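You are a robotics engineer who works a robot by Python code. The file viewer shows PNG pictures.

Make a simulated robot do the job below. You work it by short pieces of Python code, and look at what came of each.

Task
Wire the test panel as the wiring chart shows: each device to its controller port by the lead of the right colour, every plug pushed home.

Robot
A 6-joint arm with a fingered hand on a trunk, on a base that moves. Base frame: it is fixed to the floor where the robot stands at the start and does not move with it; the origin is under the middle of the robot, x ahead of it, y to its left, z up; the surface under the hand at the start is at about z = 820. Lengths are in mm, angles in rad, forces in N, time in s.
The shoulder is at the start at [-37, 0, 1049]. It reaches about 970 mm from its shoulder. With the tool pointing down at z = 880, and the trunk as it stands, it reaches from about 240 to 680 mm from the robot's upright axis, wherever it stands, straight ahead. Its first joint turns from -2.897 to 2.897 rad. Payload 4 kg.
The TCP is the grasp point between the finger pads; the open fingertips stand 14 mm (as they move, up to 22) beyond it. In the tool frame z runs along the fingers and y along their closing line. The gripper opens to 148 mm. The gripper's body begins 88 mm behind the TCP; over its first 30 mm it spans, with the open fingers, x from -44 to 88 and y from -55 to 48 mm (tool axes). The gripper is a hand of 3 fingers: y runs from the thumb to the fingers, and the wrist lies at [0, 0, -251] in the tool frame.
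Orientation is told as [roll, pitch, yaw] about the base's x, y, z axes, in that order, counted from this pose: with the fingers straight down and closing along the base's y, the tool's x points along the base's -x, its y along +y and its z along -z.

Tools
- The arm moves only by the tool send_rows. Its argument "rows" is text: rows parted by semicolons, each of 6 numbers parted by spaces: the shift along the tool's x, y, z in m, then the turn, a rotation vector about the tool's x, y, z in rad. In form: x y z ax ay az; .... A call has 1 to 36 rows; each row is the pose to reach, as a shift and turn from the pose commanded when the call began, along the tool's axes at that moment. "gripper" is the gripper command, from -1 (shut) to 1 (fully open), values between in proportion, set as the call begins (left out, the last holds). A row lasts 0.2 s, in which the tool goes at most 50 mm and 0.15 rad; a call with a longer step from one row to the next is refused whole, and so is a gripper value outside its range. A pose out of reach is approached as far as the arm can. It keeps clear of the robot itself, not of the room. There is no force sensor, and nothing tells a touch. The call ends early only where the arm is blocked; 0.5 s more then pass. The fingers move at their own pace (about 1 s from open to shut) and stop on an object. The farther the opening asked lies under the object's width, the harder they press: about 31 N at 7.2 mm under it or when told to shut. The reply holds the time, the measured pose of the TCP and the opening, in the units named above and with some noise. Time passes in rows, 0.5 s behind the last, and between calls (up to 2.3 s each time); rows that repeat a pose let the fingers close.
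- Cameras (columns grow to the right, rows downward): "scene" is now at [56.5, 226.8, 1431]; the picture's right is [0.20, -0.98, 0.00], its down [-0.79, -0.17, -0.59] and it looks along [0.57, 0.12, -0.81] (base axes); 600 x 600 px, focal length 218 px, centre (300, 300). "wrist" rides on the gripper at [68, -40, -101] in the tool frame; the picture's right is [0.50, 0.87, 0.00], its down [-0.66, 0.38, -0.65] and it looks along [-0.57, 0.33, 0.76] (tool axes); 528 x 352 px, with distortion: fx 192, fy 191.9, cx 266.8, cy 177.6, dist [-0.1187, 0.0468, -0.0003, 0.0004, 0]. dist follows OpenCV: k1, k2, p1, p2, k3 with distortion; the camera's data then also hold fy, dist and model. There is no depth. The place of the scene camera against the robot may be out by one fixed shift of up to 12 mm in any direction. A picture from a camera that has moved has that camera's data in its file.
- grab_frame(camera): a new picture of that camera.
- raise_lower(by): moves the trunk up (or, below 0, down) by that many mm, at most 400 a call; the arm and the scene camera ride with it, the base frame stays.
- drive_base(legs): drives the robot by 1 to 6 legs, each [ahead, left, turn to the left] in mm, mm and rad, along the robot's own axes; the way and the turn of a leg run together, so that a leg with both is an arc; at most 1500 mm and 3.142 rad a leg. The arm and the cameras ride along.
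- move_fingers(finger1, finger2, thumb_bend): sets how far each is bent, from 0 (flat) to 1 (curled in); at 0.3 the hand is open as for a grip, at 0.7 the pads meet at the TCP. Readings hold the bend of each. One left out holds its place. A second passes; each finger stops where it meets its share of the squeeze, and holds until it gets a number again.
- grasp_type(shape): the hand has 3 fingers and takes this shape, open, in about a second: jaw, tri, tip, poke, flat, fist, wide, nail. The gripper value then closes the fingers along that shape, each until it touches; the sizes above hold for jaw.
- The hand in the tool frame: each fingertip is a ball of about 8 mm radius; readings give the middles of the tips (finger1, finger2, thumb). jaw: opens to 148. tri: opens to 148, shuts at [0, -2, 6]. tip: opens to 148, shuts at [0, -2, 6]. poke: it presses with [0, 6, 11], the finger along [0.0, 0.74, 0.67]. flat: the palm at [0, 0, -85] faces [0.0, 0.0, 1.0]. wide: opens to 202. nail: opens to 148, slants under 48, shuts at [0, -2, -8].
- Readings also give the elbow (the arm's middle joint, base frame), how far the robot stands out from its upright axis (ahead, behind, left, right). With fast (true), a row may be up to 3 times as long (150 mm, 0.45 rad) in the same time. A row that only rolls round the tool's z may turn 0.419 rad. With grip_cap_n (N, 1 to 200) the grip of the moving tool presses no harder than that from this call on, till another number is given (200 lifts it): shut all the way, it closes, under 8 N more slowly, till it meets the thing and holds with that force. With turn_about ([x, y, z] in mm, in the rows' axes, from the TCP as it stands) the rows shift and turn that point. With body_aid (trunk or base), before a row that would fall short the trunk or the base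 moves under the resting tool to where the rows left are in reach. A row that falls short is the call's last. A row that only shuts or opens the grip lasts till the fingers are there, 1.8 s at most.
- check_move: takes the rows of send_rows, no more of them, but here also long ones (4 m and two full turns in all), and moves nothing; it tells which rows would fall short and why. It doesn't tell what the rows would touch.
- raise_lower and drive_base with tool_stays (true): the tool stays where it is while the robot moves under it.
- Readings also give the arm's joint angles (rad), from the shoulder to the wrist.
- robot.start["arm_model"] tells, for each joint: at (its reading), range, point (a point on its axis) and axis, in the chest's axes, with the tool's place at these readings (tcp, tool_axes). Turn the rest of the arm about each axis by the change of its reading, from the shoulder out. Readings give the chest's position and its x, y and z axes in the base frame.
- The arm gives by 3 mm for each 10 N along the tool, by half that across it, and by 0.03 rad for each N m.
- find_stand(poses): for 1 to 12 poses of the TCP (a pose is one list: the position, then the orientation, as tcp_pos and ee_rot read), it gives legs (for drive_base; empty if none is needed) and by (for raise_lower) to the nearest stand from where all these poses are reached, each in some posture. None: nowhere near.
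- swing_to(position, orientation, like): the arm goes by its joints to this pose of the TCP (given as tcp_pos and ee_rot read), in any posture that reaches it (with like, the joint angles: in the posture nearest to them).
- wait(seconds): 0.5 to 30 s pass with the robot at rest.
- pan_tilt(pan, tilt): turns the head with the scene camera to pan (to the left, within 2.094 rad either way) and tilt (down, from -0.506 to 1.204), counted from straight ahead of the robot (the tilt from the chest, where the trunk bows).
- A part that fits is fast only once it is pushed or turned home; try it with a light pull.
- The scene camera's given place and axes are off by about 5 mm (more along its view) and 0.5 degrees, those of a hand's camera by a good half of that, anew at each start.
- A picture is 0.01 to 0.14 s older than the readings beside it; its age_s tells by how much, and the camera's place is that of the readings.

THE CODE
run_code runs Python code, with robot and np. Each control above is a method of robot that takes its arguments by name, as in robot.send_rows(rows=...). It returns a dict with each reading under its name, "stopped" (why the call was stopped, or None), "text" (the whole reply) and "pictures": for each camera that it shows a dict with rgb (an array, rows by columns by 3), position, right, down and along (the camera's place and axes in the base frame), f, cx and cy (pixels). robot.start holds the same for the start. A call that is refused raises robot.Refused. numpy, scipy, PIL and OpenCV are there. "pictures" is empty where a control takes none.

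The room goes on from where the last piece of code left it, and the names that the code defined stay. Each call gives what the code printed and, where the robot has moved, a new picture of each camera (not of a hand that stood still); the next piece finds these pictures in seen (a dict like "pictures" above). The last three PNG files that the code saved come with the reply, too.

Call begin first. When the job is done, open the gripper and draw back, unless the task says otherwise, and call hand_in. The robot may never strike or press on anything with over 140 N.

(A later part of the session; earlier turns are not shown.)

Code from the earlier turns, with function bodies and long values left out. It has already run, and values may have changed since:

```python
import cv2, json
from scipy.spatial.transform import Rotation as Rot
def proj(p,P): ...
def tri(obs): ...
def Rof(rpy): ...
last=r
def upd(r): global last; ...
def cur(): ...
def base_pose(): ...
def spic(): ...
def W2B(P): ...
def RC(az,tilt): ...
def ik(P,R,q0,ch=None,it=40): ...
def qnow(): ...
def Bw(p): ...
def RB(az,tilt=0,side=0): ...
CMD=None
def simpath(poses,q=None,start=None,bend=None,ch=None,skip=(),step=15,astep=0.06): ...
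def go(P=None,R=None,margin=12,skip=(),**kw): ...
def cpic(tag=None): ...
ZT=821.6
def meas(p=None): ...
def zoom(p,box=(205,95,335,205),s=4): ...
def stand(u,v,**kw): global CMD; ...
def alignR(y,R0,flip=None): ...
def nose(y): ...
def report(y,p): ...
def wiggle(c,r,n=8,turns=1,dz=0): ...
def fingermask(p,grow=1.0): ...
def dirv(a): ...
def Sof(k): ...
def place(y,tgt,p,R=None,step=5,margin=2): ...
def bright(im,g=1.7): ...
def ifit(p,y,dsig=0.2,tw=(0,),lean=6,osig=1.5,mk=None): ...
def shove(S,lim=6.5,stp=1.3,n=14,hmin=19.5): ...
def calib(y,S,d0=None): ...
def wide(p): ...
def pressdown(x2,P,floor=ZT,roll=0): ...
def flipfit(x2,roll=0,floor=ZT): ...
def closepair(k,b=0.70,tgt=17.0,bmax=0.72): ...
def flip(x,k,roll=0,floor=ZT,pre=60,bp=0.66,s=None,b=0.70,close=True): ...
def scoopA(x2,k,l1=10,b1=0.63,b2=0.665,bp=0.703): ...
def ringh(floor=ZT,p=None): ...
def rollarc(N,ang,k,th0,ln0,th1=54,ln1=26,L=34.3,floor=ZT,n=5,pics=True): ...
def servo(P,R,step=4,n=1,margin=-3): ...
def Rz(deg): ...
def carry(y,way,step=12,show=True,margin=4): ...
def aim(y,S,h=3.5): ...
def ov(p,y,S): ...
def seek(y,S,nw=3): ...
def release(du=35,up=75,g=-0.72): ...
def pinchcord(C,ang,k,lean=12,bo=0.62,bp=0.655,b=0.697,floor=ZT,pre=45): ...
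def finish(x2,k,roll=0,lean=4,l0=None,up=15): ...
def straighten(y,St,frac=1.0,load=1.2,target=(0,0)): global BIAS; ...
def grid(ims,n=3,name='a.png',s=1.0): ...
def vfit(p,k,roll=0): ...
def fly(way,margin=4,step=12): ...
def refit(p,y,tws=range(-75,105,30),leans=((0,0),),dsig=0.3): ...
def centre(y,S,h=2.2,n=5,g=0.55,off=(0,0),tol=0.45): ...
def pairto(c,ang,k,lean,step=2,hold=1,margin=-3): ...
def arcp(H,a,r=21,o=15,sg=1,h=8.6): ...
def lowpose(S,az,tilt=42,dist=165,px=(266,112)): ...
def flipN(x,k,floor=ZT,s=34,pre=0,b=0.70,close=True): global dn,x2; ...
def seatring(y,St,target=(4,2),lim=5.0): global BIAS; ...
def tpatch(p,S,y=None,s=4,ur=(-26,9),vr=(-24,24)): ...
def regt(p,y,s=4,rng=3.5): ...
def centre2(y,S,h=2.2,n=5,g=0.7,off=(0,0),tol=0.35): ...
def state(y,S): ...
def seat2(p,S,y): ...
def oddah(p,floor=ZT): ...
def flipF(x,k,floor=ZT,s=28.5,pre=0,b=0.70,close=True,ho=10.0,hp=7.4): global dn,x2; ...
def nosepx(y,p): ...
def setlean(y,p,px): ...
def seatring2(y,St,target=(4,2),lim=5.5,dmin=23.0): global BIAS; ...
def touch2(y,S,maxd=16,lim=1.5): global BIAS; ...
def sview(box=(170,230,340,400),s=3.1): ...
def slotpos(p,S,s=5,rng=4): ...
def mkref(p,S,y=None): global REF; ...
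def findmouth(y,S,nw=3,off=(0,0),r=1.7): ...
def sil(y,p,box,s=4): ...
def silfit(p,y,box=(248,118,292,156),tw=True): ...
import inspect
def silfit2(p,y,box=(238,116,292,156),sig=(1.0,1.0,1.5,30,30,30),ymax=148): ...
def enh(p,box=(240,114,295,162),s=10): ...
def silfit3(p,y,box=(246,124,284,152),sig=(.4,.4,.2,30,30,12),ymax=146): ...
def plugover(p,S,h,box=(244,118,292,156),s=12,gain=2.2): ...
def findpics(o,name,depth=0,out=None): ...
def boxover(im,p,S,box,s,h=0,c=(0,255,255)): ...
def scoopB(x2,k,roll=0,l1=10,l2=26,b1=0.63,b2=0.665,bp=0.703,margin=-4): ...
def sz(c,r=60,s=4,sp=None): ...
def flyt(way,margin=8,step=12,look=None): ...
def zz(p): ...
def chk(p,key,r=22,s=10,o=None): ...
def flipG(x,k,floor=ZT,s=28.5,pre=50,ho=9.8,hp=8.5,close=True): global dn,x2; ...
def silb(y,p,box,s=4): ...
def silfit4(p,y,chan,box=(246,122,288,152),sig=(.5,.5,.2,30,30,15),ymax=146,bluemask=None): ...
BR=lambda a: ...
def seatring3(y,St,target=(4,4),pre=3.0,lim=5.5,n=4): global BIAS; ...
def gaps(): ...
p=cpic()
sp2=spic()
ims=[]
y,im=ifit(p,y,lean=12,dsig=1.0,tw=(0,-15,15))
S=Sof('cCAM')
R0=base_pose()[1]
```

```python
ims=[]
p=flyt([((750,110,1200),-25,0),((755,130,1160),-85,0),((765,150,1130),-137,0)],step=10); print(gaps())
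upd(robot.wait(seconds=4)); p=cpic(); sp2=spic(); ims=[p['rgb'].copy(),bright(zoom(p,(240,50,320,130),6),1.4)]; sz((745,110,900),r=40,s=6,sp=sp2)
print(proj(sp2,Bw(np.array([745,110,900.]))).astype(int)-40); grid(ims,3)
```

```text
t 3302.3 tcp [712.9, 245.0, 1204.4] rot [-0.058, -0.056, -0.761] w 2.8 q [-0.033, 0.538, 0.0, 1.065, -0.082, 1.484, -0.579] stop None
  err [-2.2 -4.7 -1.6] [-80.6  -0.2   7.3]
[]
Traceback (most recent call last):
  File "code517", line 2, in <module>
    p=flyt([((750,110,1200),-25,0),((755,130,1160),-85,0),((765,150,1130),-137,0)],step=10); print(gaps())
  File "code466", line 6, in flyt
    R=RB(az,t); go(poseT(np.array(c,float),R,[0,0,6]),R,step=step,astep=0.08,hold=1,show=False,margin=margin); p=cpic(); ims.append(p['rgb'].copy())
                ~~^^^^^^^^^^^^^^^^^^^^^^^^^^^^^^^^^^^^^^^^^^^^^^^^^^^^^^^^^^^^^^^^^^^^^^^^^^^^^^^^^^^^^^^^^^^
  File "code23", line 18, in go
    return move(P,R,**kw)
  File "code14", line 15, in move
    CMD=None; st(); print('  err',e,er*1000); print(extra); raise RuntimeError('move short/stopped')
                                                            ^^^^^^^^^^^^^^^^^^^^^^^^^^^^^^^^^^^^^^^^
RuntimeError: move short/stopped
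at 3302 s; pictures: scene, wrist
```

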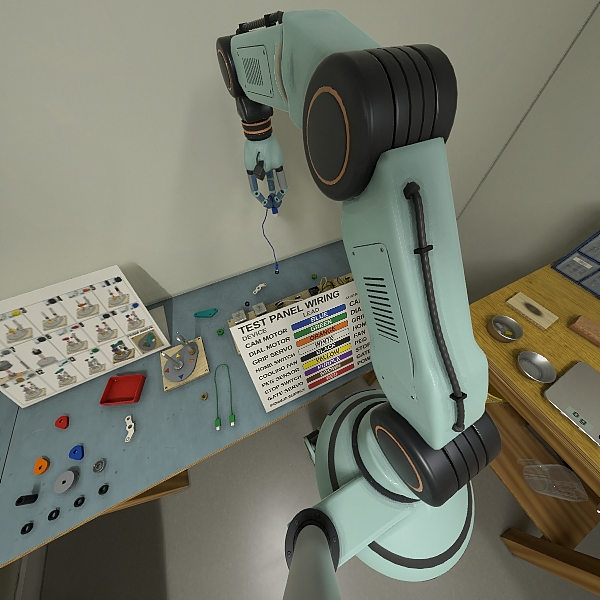

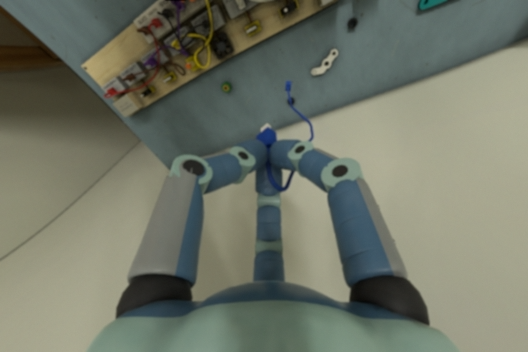

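```python
print(last['text'][:1500]); print([(round(j['at'],2),np.round(j['range'],2)) for j in robot.start['arm_model']['joints']] if 'joints' in robot.start['arm_model'] else robot.start['arm_model'])
print(gaps())
```

```text
t: 3302.3
tcp_pos: [712.9, 245.0, 1204.4]
ee_rot: [-0.058, -0.056, -0.761]
width: 2.8
shape: jaw
bend: [0.69, 0.69, 0.69]
fingertips: [[7.4, 3.9, 5.2], [-8.6, 5.0, 7.2], [0.3, -8.9, 6.1]]
joint angles: [-0.033, 0.538, 0.0, 1.065, -0.082, 1.484, -0.579]
elbow: [369.9, 187.6, 1451.4]
joints allow a turn about the tool's z of: [3.491, -2.443]
trunk travel left (down, up): [-314.0, 3.0]
robot x, y, heading: [138.8, 137.1, 0.191]
stands out: [636.0, 260.0, 354.0, 260.0]
chest position: [103.0, 129.6, 1169.1]
chest axes: [[0.9797, 0.187, -0.0728], [-0.1875, 0.9823, 0.0], [0.0715, 0.0136, 0.9973]]
head pan, tilt: [-0.452, 0.949]
{'at': [-0.13491, -0.18518, 0.0, 1.74707, -0.02443, 1.4015, -1.43396], 'range': [[-2.86234, 2.86234], [-1.46608, 2.05949], [0.0, 0.0], [0.03491, 2.56563], [-2.86234, 2.86234], [-2.00713, 2.00713], [-3.00197, 3.00197]], 'point': [[30.0, 0.0, -167.5], [30.0, 0.0, 0.0], [9.5, -2.8, 110.4], [-1.3, -4.2, 375.0], [108.0, 10.6, 414.0], [340.8, 42.2, 416.1], [353.3, 42.2, 347.3]], 'axis': [[0.0, 0.0, -1.0], [-0.1345, 0.9909, 0.0], [0.0, 0.0, 0.0], [-0.1345, 0.9909, 0.0], [0.9909, 0.1345, 0.009], [-0.1342, 0.9906, -0.0244], [0.179, 0.0, -0.9839]], 'slides': [False, False, False, False, False, False, False], 'tcp': [385.7, 42.2, 169.5], 'tool_axes': [[-0.9839, 0.0, -0.179], [0.0, 1.0, 0.0], [0.179, 0.0, -0.9839]]}
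(array([16.2, 16.5, 14.7]), [0.69, 0.69, 0.69])
at 3302 s; pictures: none, as the robot has not moved
```

```python
upd(robot.wait(seconds=0.5)); Pm,Rm=cur(); R=RB(-25,0)
print(W2B(Pm), Rot.from_matrix(Rm@R.T).as_rotvec()*1000)
go(Pm,R,step=8,astep=0.04,hold=3,show=True); print(gaps())
```

```text
[ 746.   105.9 1204.9] [-81.3  -2.4   9.3]
t 3304.8 tcp [712.8, 245.2, 1204.8] rot [0.015, -0.017, -0.784] w 2.8 q [0.0, 0.506, 0.0, 1.115, -0.005, 1.424, -0.599] stop None
  err [ 0.2  0.3 -0.1] [ -1. -23. -14.] mrad
(array([16.2, 16.5, 14.7]), [0.69, 0.69, 0.69])
at 3305 s; pictures: scene, wrist
```

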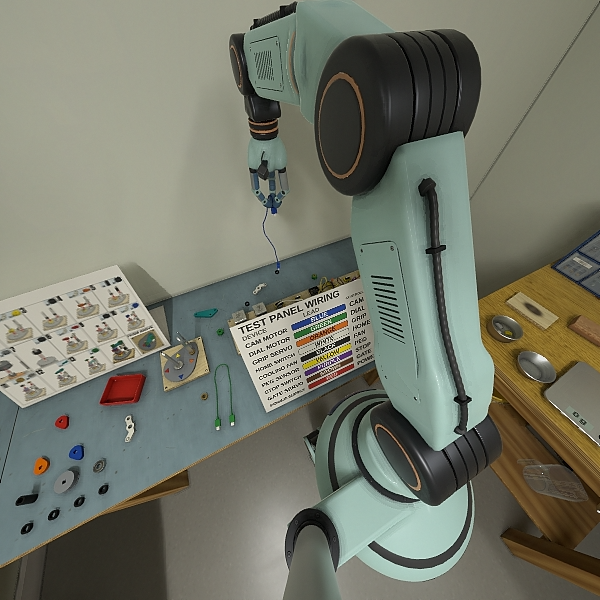

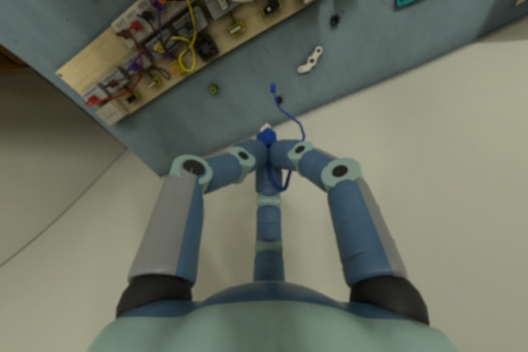

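```python
CMD=None
go(Pm,R,step=8,astep=0.04,hold=3,show=True)
ims=[]
p=flyt([((755,130,1160),-85,0)],step=10); Pm,Rm=cur(); print(Pm-CMD[0],Rot.from_matrix(Rm@CMD[1].T).as_rotvec()*1000)
p=flyt([((765,150,1130),-137,0)],step=10); Pm,Rm=cur(); print(Pm-CMD[0],Rot.from_matrix(Rm@CMD[1].T).as_rotvec()*1000); print(gaps())
upd(robot.wait(seconds=4)); p=cpic(); sp2=spic(); ims=[p['rgb'].copy(),bright(zoom(p,(240,50,320,130),6),1.4)]; sz((745,110,900),r=40,s=6,sp=sp2)
print(proj(sp2,Bw(np.array([745,110,900.]))).astype(int)-40); grid(ims,3)
```

```text
t 3305.7 tcp [712.9, 245.1, 1204.9] rot [0.006, -0.002, -0.768] w 2.8 q [0.003, 0.518, 0.0, 1.093, 0.003, 1.45, -0.62] stop None
  err [0.3 0.2 0. ] [ 3. -6.  2.] mrad
t 3308.9 tcp [718.2, 272.0, 1165.7] rot [-0.052, -0.081, -1.804] w 2.8 q [-0.059, 0.649, 0.0, 0.979, -0.051, 1.525, 0.489] stop None
  err [ 1.6  1.2 -0.3] [-66.3  69.7  11. ]
[]
Traceback (most recent call last):
  File "code520", line 4, in <module>
    p=flyt([((755,130,1160),-85,0)],step=10); Pm,Rm=cur(); print(Pm-CMD[0],Rot.from_matrix(Rm@CMD[1].T).as_rotvec()*1000)
  File "code466", line 6, in flyt
    R=RB(az,t); go(poseT(np.array(c,float),R,[0,0,6]),R,step=step,astep=0.08,hold=1,show=False,margin=margin); p=cpic(); ims.append(p['rgb'].copy())
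                ~~^^^^^^^^^^^^^^^^^^^^^^^^^^^^^^^^^^^^^^^^^^^^^^^^^^^^^^^^^^^^^^^^^^^^^^^^^^^^^^^^^^^^^^^^^^^
  File "code23", line 18, in go
    return move(P,R,**kw)
  File "code14", line 15, in move
    CMD=None; st(); print('  err',e,er*1000); print(extra); raise RuntimeError('move short/stopped')
                                                            ^^^^^^^^^^^^^^^^^^^^^^^^^^^^^^^^^^^^^^^^
RuntimeError: move short/stopped
at 3309 s; pictures: scene, wrist
```

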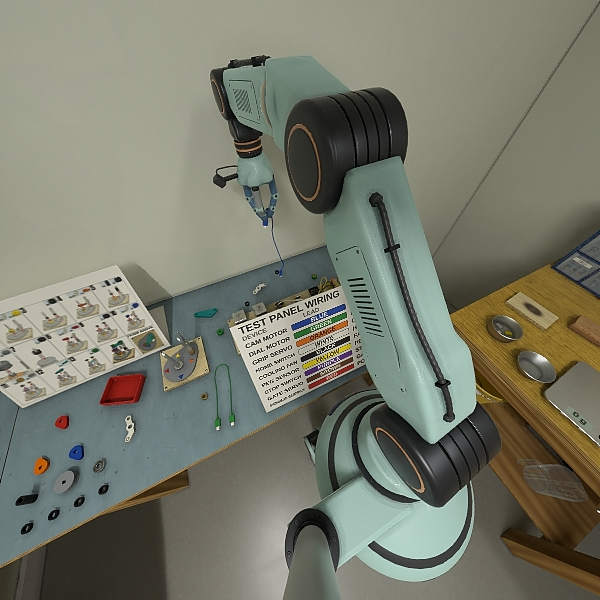

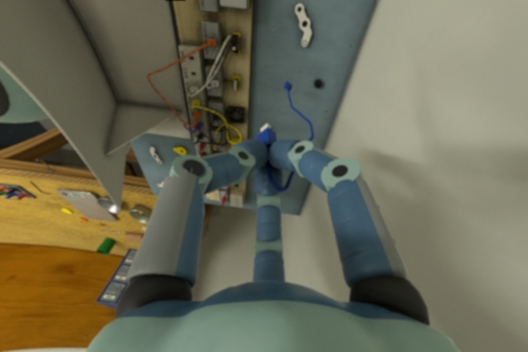

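```python
def avgpose(n=3):
    Ps=[];Rs=[]
    for i in range(n):
        upd(robot.wait(seconds=0.5)); P_,R_=cur(); Ps.append(P_); Rs.append(R_)
    return np.mean(Ps,0),Rot.from_matrix(Rs).mean().as_matrix(),np.std(Rot.from_matrix([r@Rs[0].T for r in Rs]).as_rotvec(),0)
Pa,Ra,sa=avgpose()
upd(robot.send_rows(rows=';'.join('0 0 %.4f 0 0 0'%(-0.01*min(i,6)) for i in range(1,9))))
Pb,Rb,sb=avgpose()
print('shift in tool axes',Ra.T@(Pb-Pa),'rot',Rot.from_matrix(Ra.T@Rb).as_rotvec()*1000,sa*1000,sb*1000); print(last['text'])
```

```text
shift in tool axes [ -7.6   5.1 -60.1] rot [ 0.6  0.2 -0.1] [0.2 0.9 0.1] [0. 0. 0.]
t: 3314.3
tcp_pos: [724.6, 274.4, 1226.2]
ee_rot: [-0.054, -0.081, -1.804]
width: 2.8
shape: jaw
bend: [0.69, 0.69, 0.69]
fingertips: [[7.4, 3.9, 5.2], [-8.6, 5.0, 7.2], [0.3, -8.9, 6.1]]
joint angles: [-0.065, 0.695, 0.0, 0.726, -0.052, 1.735, 0.482]
elbow: [408.6, 204.8, 1411.9]
trunk travel left (down, up): [-314.0, 3.0]
robot x, y, heading: [138.8, 137.1, 0.191]
stands out: [665.0, 260.0, 355.0, 260.0]
chest position: [102.6, 129.6, 1169.1]
chest axes: [[0.9797, 0.187, -0.0724], [-0.1875, 0.9823, 0.0], [0.0711, 0.0136, 0.9974]]
head pan, tilt: [-0.452, 0.949]
at 3314 s; pictures: scene, wrist
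```

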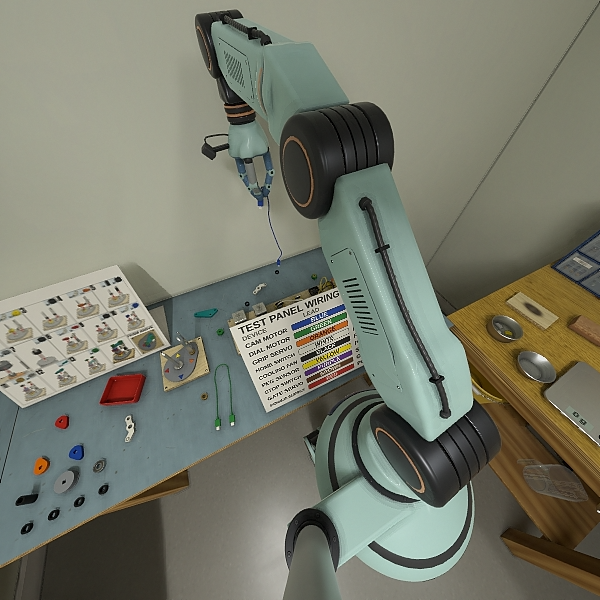

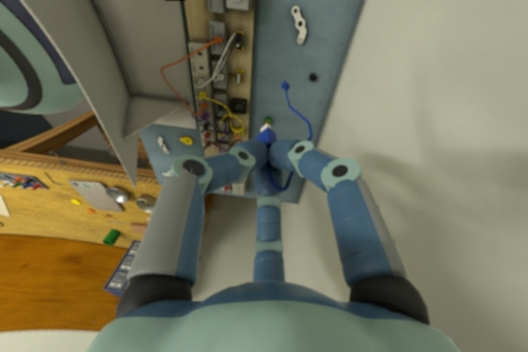

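```python
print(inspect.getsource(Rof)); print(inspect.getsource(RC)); print(R0)
import types
used=set()
for n_,f_ in list(globals().items()):
    if isinstance(f_,types.FunctionType):
        import dis
        def walk(co):
            for ins in dis.get_instructions(co):
                if ins.opname=='LOAD_GLOBAL': used.add(ins.argval)
            for c_ in co.co_consts:
                if isinstance(c_,types.CodeType): walk(c_)
        if f_.__globals__ is globals(): walk(f_.__code__)
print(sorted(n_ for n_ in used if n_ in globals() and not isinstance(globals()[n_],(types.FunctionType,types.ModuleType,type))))
```

```text
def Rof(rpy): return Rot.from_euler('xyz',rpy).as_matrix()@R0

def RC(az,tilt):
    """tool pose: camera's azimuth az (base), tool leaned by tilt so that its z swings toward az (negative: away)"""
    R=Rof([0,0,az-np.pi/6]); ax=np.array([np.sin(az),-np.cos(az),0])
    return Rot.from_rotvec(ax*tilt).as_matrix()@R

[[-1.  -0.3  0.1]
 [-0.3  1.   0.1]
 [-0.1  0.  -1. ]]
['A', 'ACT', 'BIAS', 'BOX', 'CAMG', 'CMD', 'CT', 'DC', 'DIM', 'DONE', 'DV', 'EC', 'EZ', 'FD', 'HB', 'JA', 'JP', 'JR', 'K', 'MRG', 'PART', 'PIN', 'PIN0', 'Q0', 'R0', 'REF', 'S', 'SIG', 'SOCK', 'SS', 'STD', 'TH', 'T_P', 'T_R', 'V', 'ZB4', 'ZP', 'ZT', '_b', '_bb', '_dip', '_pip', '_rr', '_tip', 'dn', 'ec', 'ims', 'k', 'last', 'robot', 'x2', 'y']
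at 3314 s; pictures: none, as the robot has not moved
```

```python
R0=np.diag([-1.,1.,-1.]); CMD=None
Pm,Rm=cur(); print(np.round(Rm,2))
ims=[]
p=flyt([((755,130,1190),-100,0)],step=10); Pm,Rm=cur(); print(Pm-CMD[0],Rot.from_matrix(Rm@CMD[1].T).as_rotvec()*1000)
p=flyt([((765,150,1130),-137,0)],step=10); Pm,Rm=cur(); print(Pm-CMD[0],Rot.from_matrix(Rm@CMD[1].T).as_rotvec()*1000); print(gaps())
upd(robot.wait(seconds=4)); p=cpic(); sp2=spic(); ims=[p['rgb'].copy(),bright(zoom(p,(240,50,320,130),6),1.4)]; sz((745,110,900),r=40,s=6,sp=sp2)
print(proj(sp2,Bw(np.array([745,110,900.]))).astype(int)-40); grid(ims,3)
```

```text
[[ 0.2  1.  -0.1]
 [ 1.  -0.2 -0.1]
 [-0.1 -0.1 -1. ]]
[-1.3 -0.   0.8] [-4.   1.1 -7.1]
[-0.1  0.7 -2.3] [-5.  -1.1 -7.3]
(array([16.2, 16.5, 14.7]), [0.69, 0.69, 0.69])
[239 240]
at 3323 s; pictures: scene, wrist, a.png
```

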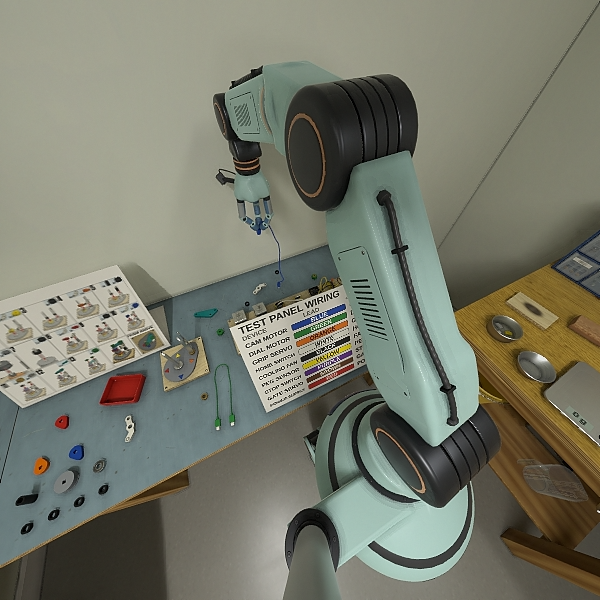

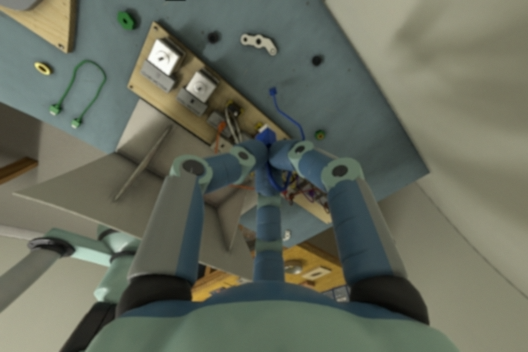

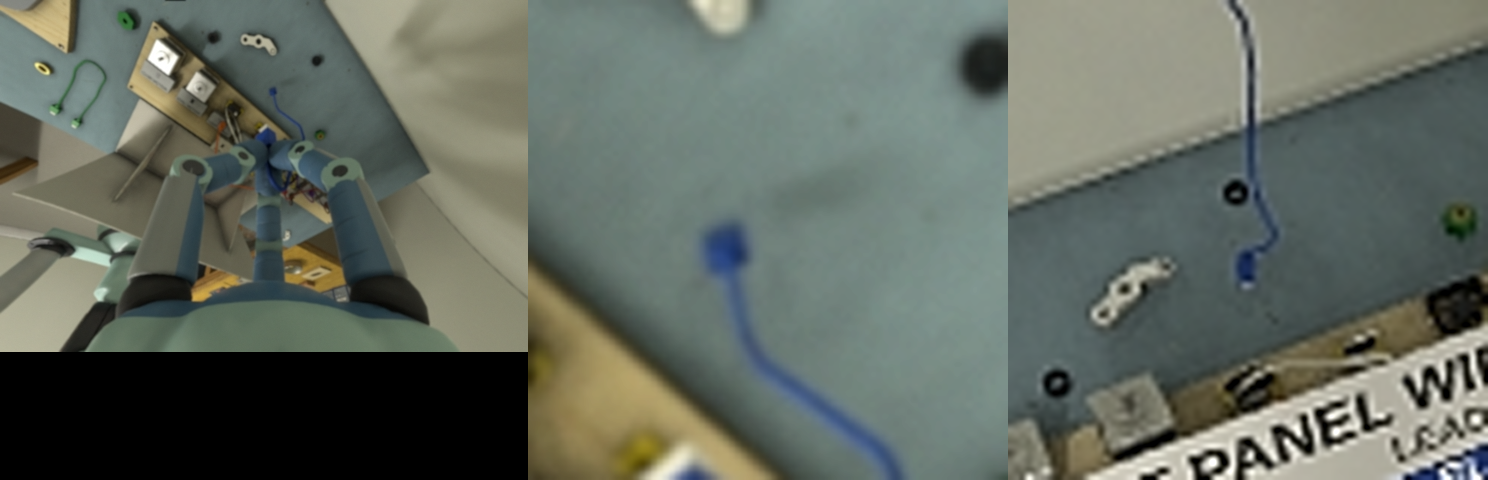

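```python
X,r=tri([(p,272.5,90.8),(sp2,278.2,284.2)]); X=W2B(X); ring=np.array([765,150,1130.]); off=X-ring; print(X,r,off)
tg=np.array([760,128,ZT+17])-off; print(tg)
ims=[]
def zz(p): ims[-1]=bright(zoom(p,(200,30,340,140),3.5),1.3)
p=flyt([(tg+[0,12,26],-137,0)],step=5); upd(robot.wait(seconds=2)); ims=[]
d=dirv(268)
for f,g in [(10,12),(32,0),(52,-16),(75,-42)]:
    p=flyt([(tg+d*f+[0,0,g],-137,0)],step=4); zz(p)
grid(ims,4)
```

```text
[747.8 119.6 873.7] [[1.7, 1.9], [-1.0, 0.5]] [ -17.2  -30.4 -256.3]
[ 777.2  158.4 1094.9]
at 3334 s; pictures: scene, wrist, a.png
```

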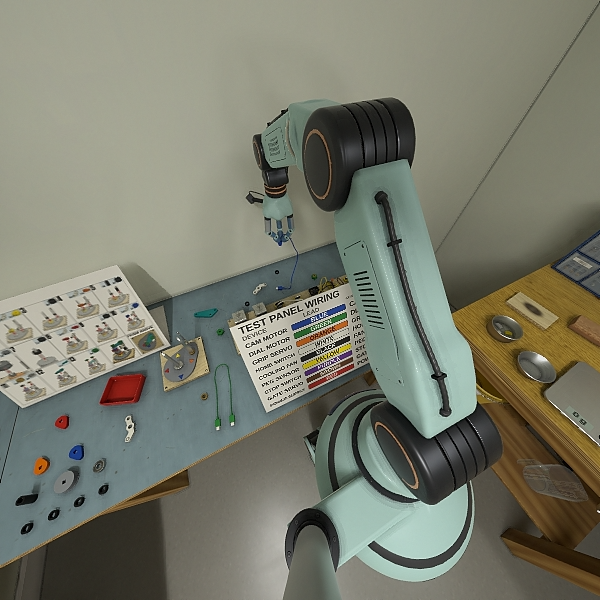

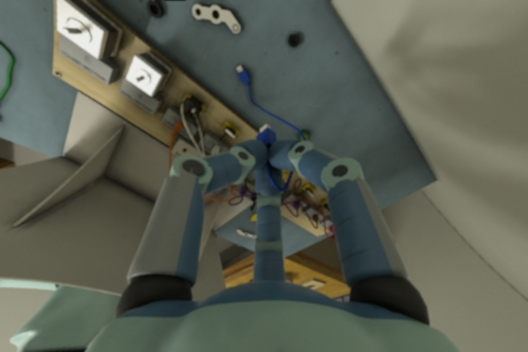

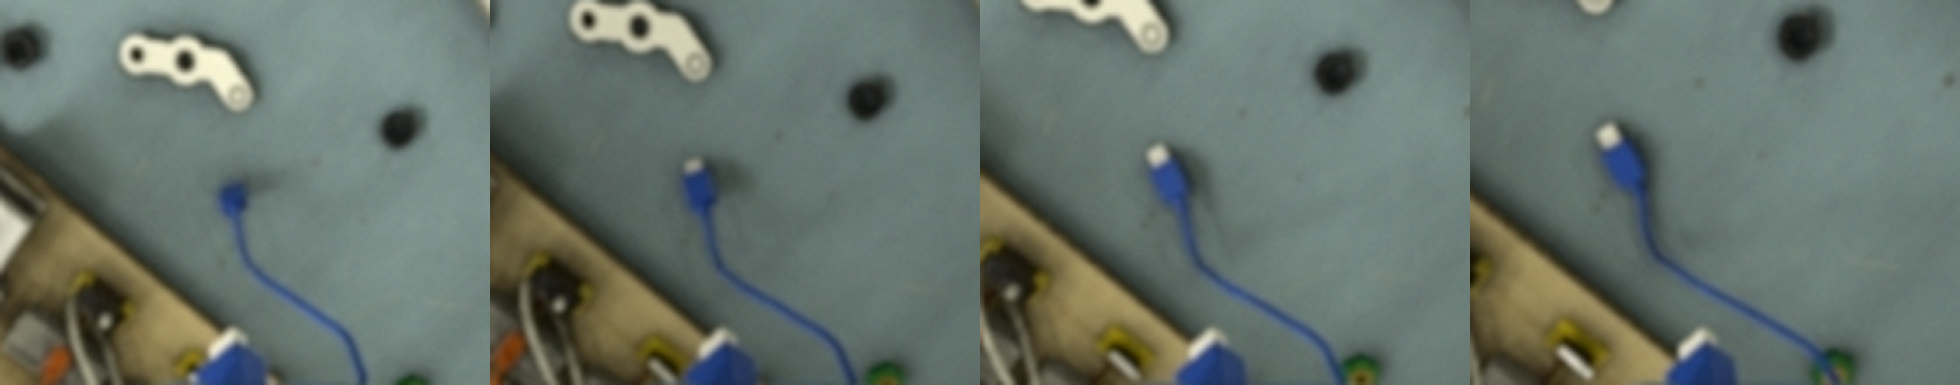

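```python
ims=[]
S=Sof('cCAM')
p=flyt([((735,65,1020),-137,0),((675,68,998),-137,0),((615,82,978),-137,0),((578,90,950),-137,0)],step=7); print(gaps())
ims=[cv2.resize(a_,None,fx=1.5,fy=1.5,interpolation=cv2.INTER_CUBIC) for a_ in ims]; grid(ims,2)
```

```text
(array([16.2, 16.5, 14.7]), [0.69, 0.69, 0.69])
at 3343 s; pictures: scene, wrist, a.png
```

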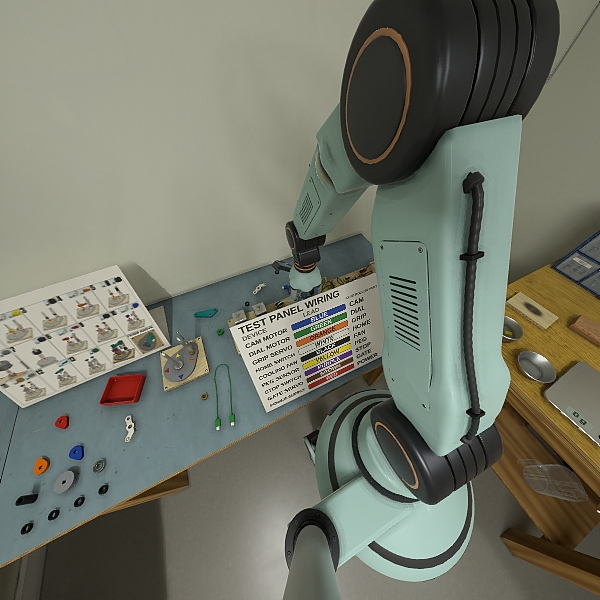

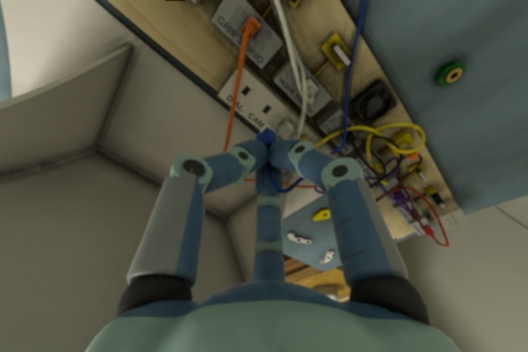

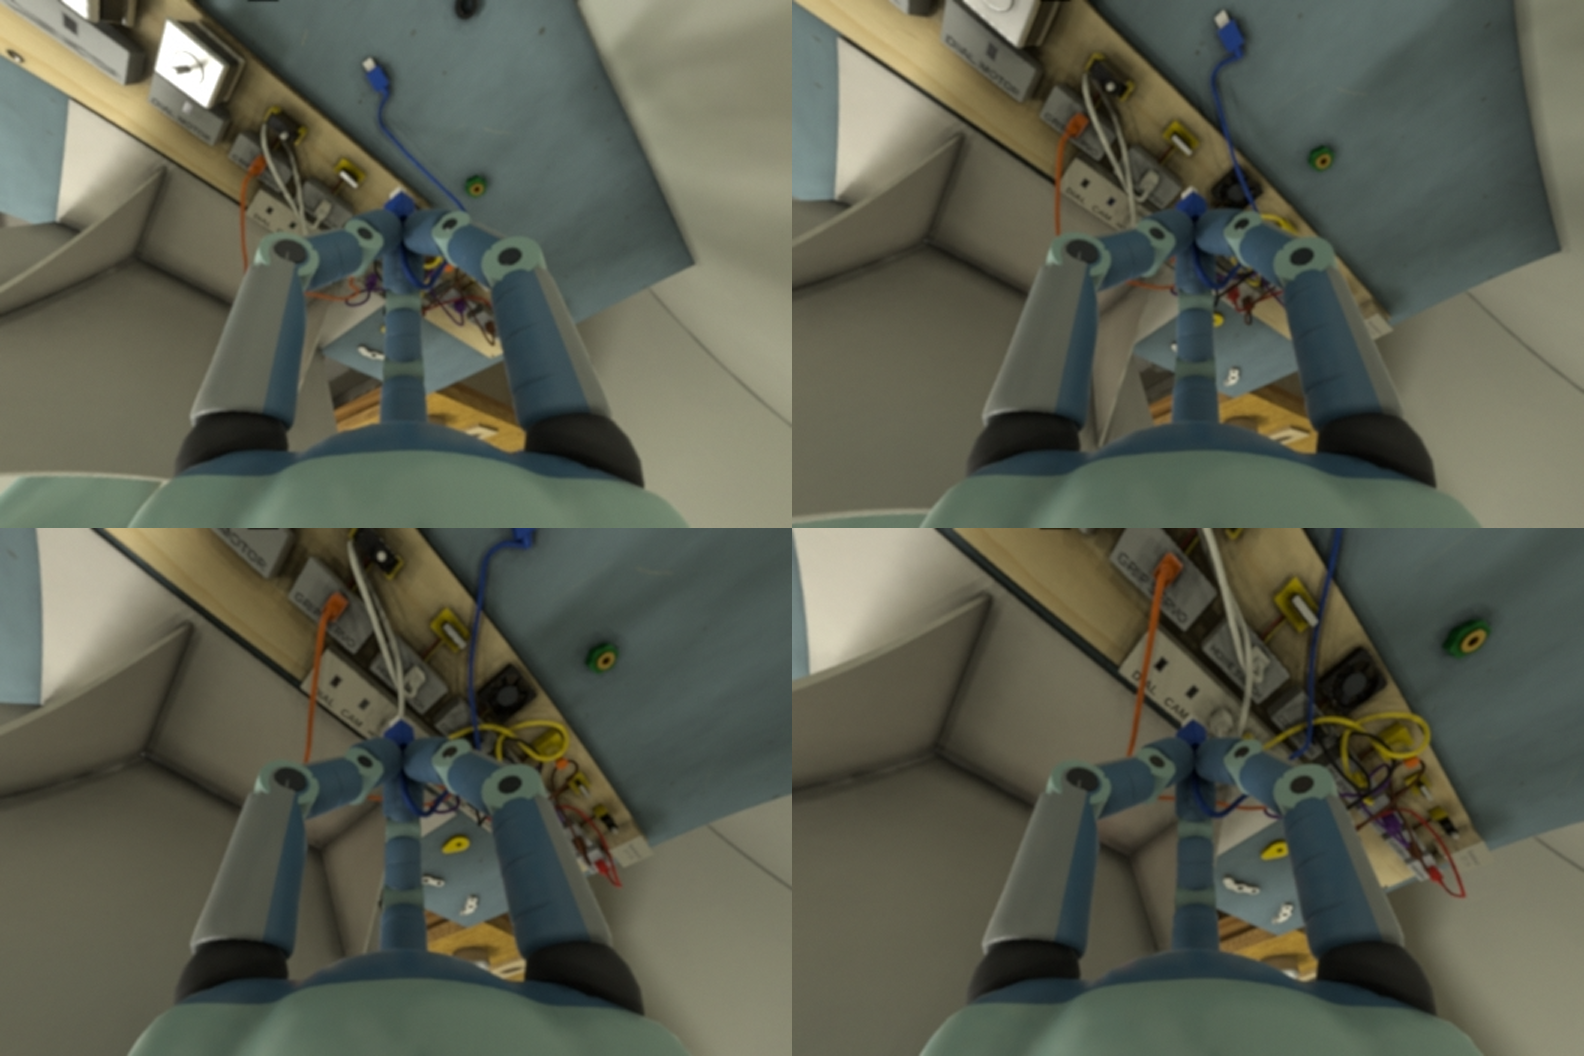

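```python
BL=lambda a:(a[...,2]-0.5*a[...,1]-0.5*a[...,0])
ims=[]
p=place(y,S+[0,0,35],p,margin=5); wide(p)
y=silfit4(p,y,BL,bluemask=~fingermask(p,1.0)); ims.append(silfit4.dbg)
p=place(y,S+[0,0,15],p,margin=5); y=silfit4(p,y,BL,bluemask=~fingermask(p,1.0)); mkref(p,S,y); ov(p,y,S+REF[1])
y_,im=ifit(p,y)
grid(ims,3)
```

```text
silfit4 [-1.2 -1.  27.   9.  -6.5 13.5] 1.09 [575.5  89.7 887.7] lean u,v [-0.9 -3.1] yaw 0.0
silfit4 [-1.3 -1.  27.   8.  -6.5 16.2] 1.07 [569.6  89.7 866.9] lean u,v [-1.  -0.5] yaw -3.3
ref slot [-0.6 -0.2  0. ] 0.97
fit [-1.2 -1.5 27.   8.6 -5.7 13.8] 5.2 [570.   89.7 866.8] lean u,v [-0.3 -1.1] yaw -0.7
at 3347 s; pictures: scene, wrist, a.png
```

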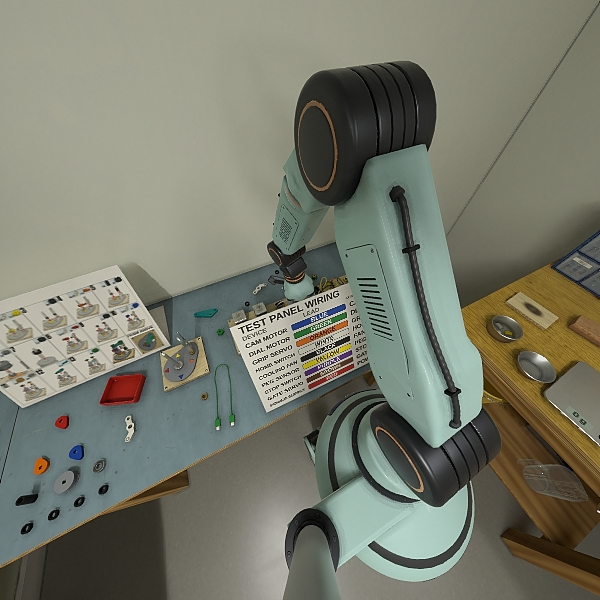

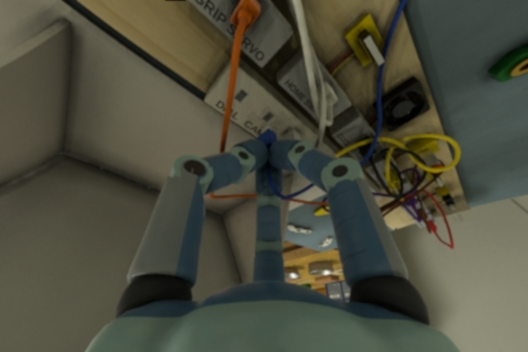

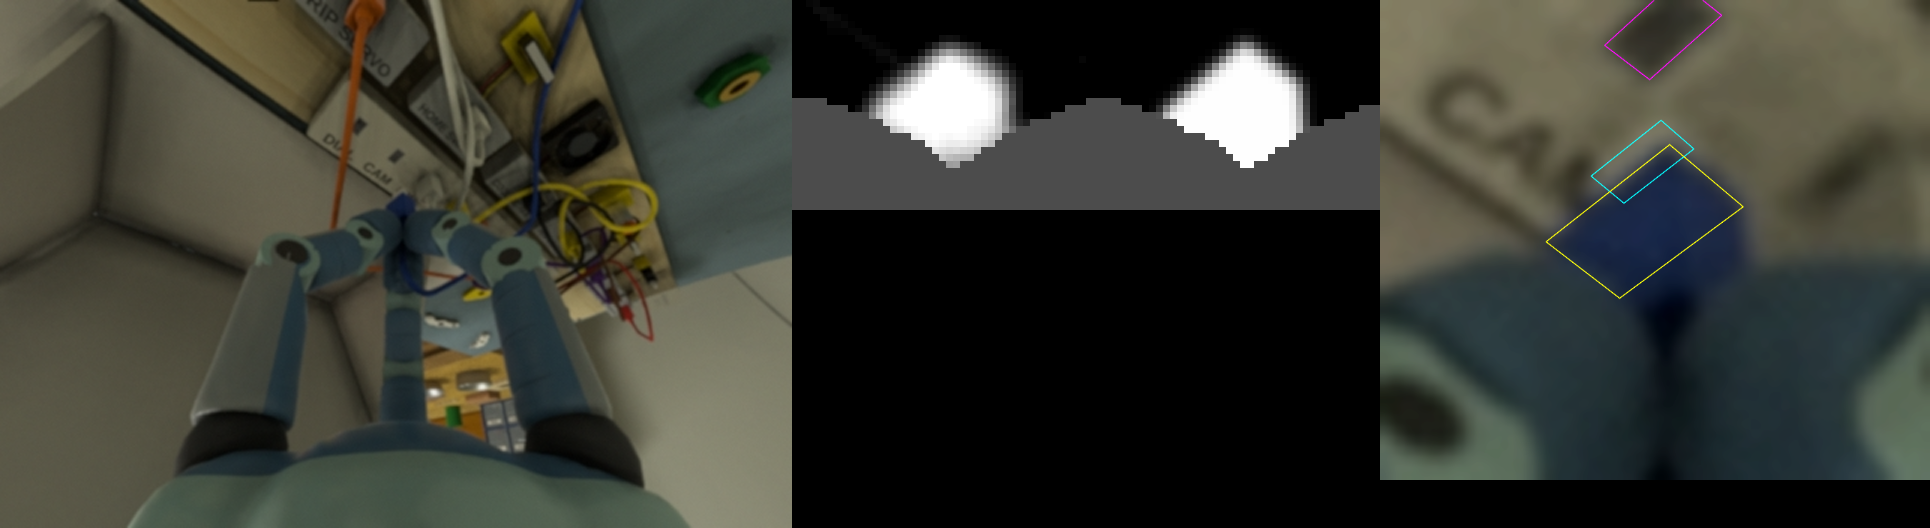

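```python
ims=[]
y=(y+y_)/2
p=place(y,S+[0,14,7],p,margin=2); print(report(y,p), meas(p)[0]-CMD[0]); ov(p,y,S)
y=touch2(y,S); p=cpic(); y=silfit4(p,y,BL,bluemask=~fingermask(p,1.0)); ov(p,y,S); print(gaps())
grid(ims,3)
```

```text
(array([575.4, 105.4, 859.7]), 'lean u,v', array([-0.3, -0.1]), 'yaw', np.float64(-0.4)) [-2.3  0.4 -0.2]
touch [(np.float64(4.6), np.float64(-0.7)), (np.float64(4.6), np.float64(0.8)), (np.float64(3.2), np.float64(0.8)), (np.float64(1.1), np.float64(0.1)), (np.float64(-0.3), np.float64(-0.0)), (np.float64(-0.2), np.float64(1.5)), (np.float64(-1.4), np.float64(1.8))] d 26.7
silfit4 [-1.2 -1.2 26.7  8.9 -3.8 13.6] 1.24 [575.7 104.9 856.3] lean u,v [ 1.  -2.1] yaw 1.0
(array([14.5, 15.5, 14.7]), [0.7, 0.69, 0.69])
at 3355 s; pictures: scene, wrist, a.png
```

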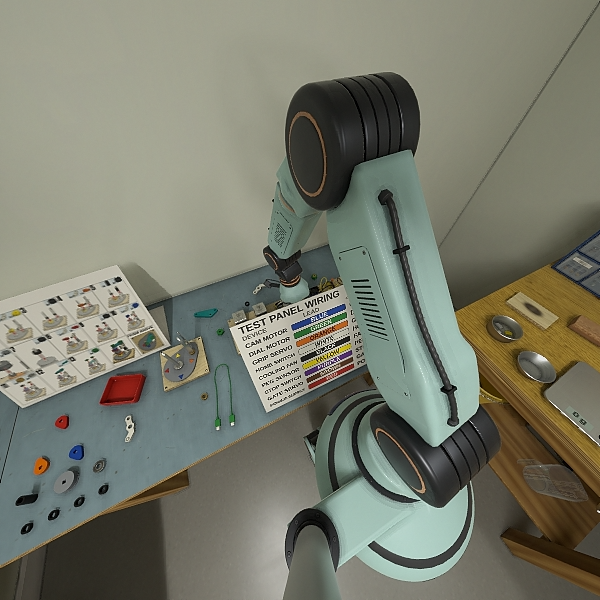

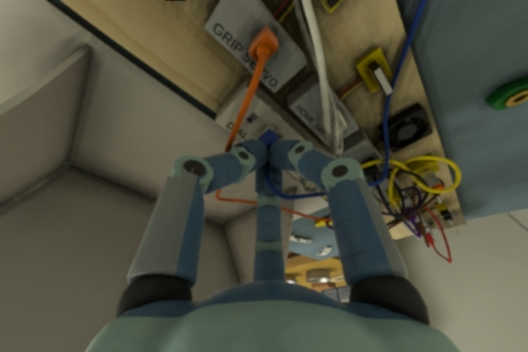

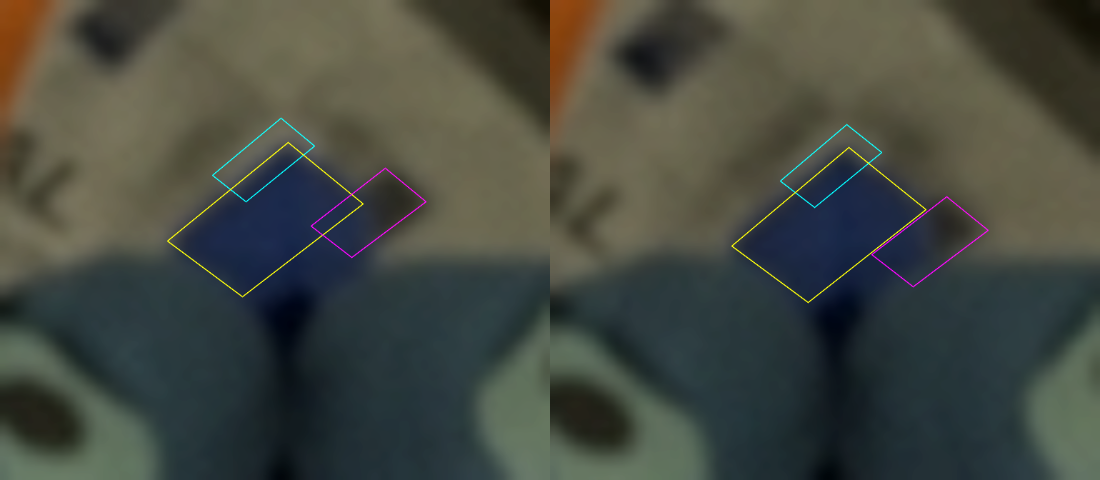

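```python
ims=[]
p=place(y,S+[0,0,9],p,margin=2); y=silfit4(p,y,BL,bluemask=~fingermask(p,1.0)); mkref(p,S,y); ov(p,y,S+REF[1])
p=place(y,S+REF[1]+[0,0,4.5],p,margin=2); ov(p,y,S+REF[1])
o,p=centre2(y,S); ov(p,y,S+o)
grid(ims,3)
```

```text
silfit4 [-1.3 -1.2 26.7  8.6 -3.9 14.1] 1.18 [575.   89.  862.6] lean u,v [-0.4 -0.1] yaw -0.8
ref slot [ 0.2 -0.6  0. ] 0.95
c2 [-0.9  0.5  4.3] [ 0.4 -0.1] 0.94; c2 [-1.1 -0.   1.9] [2.2 0.6] 0.93; c2 [ 0.1 -0.5  2.2] [0.4 1.6] 0.91; c2 [ 0.1 -0.5  2.2] [0.4 1.6] 0.91; c2 [ 0.1 -0.5  2.2] [0.4 1.6] 0.9;
at 3360 s; pictures: scene, wrist, a.png
```

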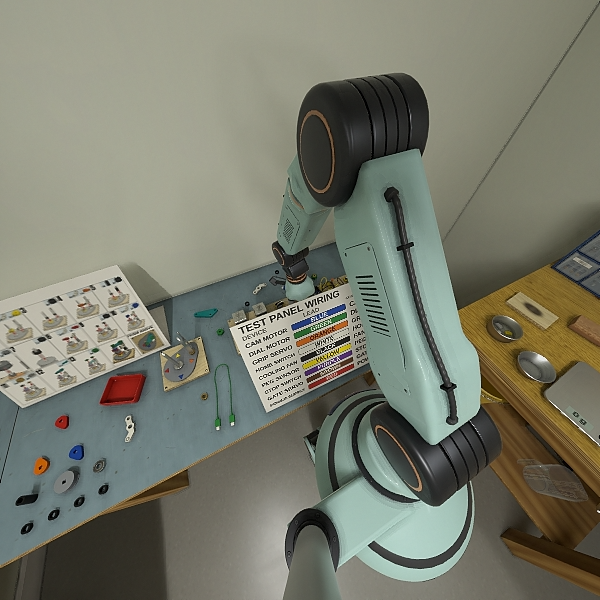

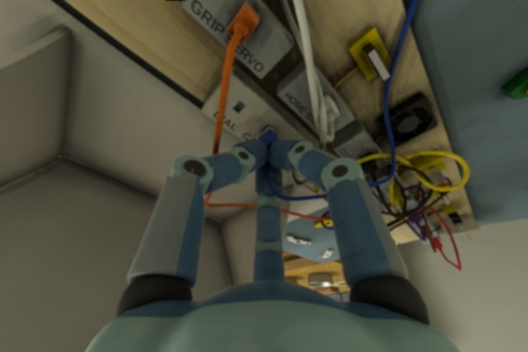

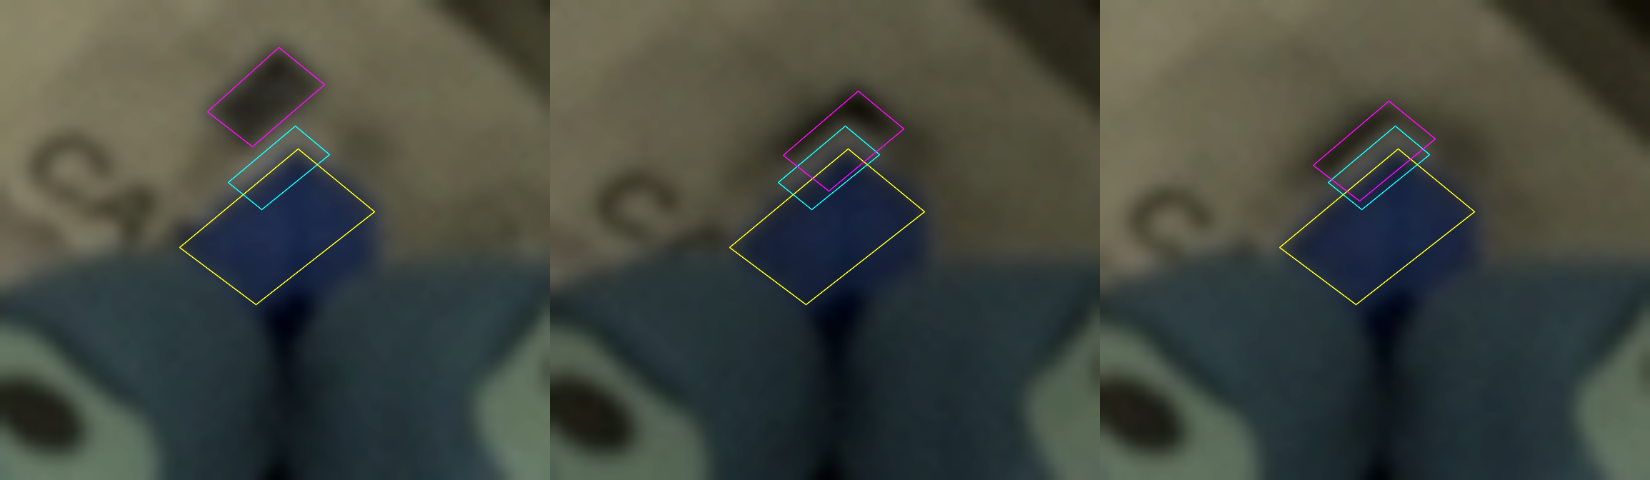

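```python
ims=[]
n,er,p=findmouth(y,S)
grid(ims,3)
```

```text
c2 [ 0.1 -0.5  2.2] [0.4 1.6] 0.91; c2 [0.2 0.6 2.6] [ 0.4 -1.6] 0.91; c2 [0.1 0.5 2.6] [ 0.4 -1.6] 0.91; 
enter [(0.5, -0.5), (-0.9, -0.5), (-1.5, 0.4), (-3.1, 0.3), (-2.8, 2.2)] xy [0.6 1.4]
state [-0.   0.9 -2.8] [-0.3  1.4  2.2] 0.94
at 3365 s; pictures: scene, wrist, a.png
```

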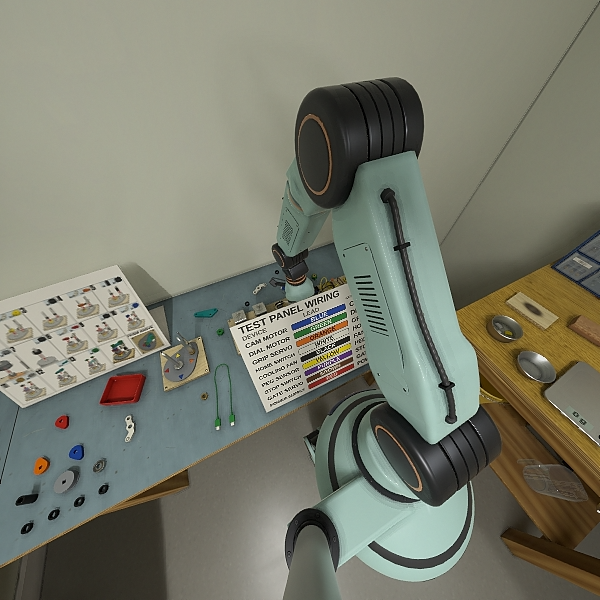

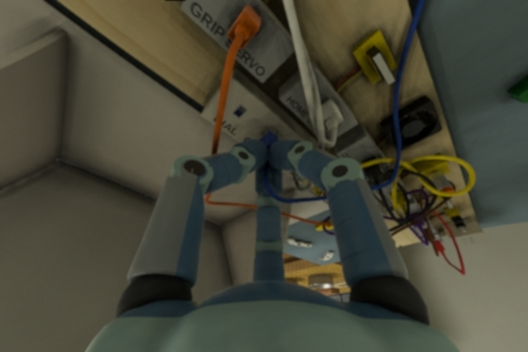

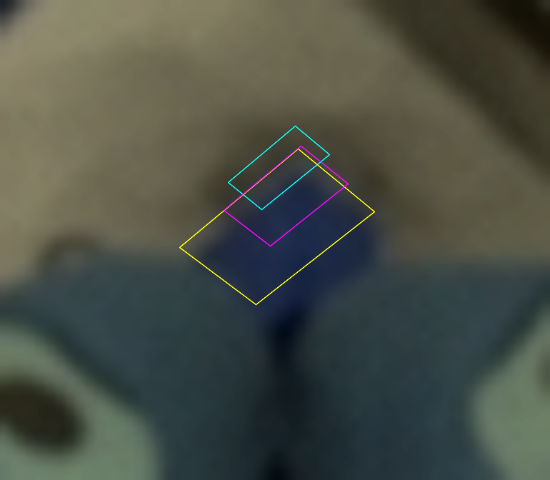

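```python
ims=[]
x=seat2(p,S,y); o,q=regt(p,y)
for hh in (8.1,5): ims.append(plugover(p,S+o,hh,gain=2.0))
y_=silfit4(p,y,BL,bluemask=~fingermask(p,1.0),sig=(.3,.3,5,3,3,10)); print(gaps())
grid(ims,3)
```

```text
shoulder h 5.9 off [-0.1  0.1] ang [ 0.3  1.  -0.1] e 3.5 ring h 32.0 0.94
silfit4 [-1.3 -1.2 24.7  8.5 -2.8 10.2] 0.74 [574.4  91.  851.5] lean u,v [-0.1 -1.3] yaw 3.6
(array([16.4, 16.8, 14.7]), [0.7, 0.69, 0.69])
at 3365 s; pictures: a.png
```

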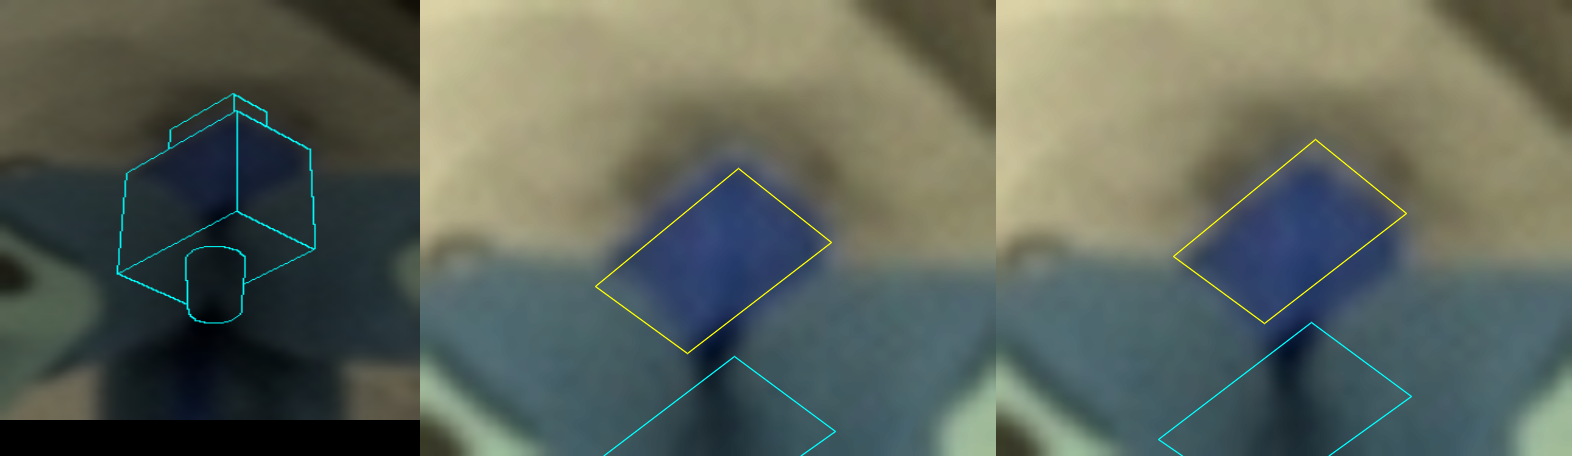

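```python
ims=[]
wiggle(np.array([0,-0.6]),1.2,n=6,dz=0)
h,er,p=shove(S,n=16,lim=7.5); x=seat2(p,S,y); o,q=regt(p,y); ims.append(plugover(p,S+o,0,gain=2.0))
grid(ims,4)
```

```text
shove [(30.2, 1.7), (29.6, 2.4), (29.1, 3.3), (26.9, 2.4), (25.9, 2.7), (25.0, 3.1), (23.6, 3.0), (23.1, 3.7), (23.7, 5.7), (21.5, 4.8), (21.3, 5.9), (21.0, 6.8), (20.7, 7.9)] er [4.4 0.  7.9]
shoulder h 5.5 off [ 0. -0.] ang [-0.2  0.3 -0.2] e 2.0 ring h 21.8 1.0
at 3377 s; pictures: scene, wrist, a.png
```

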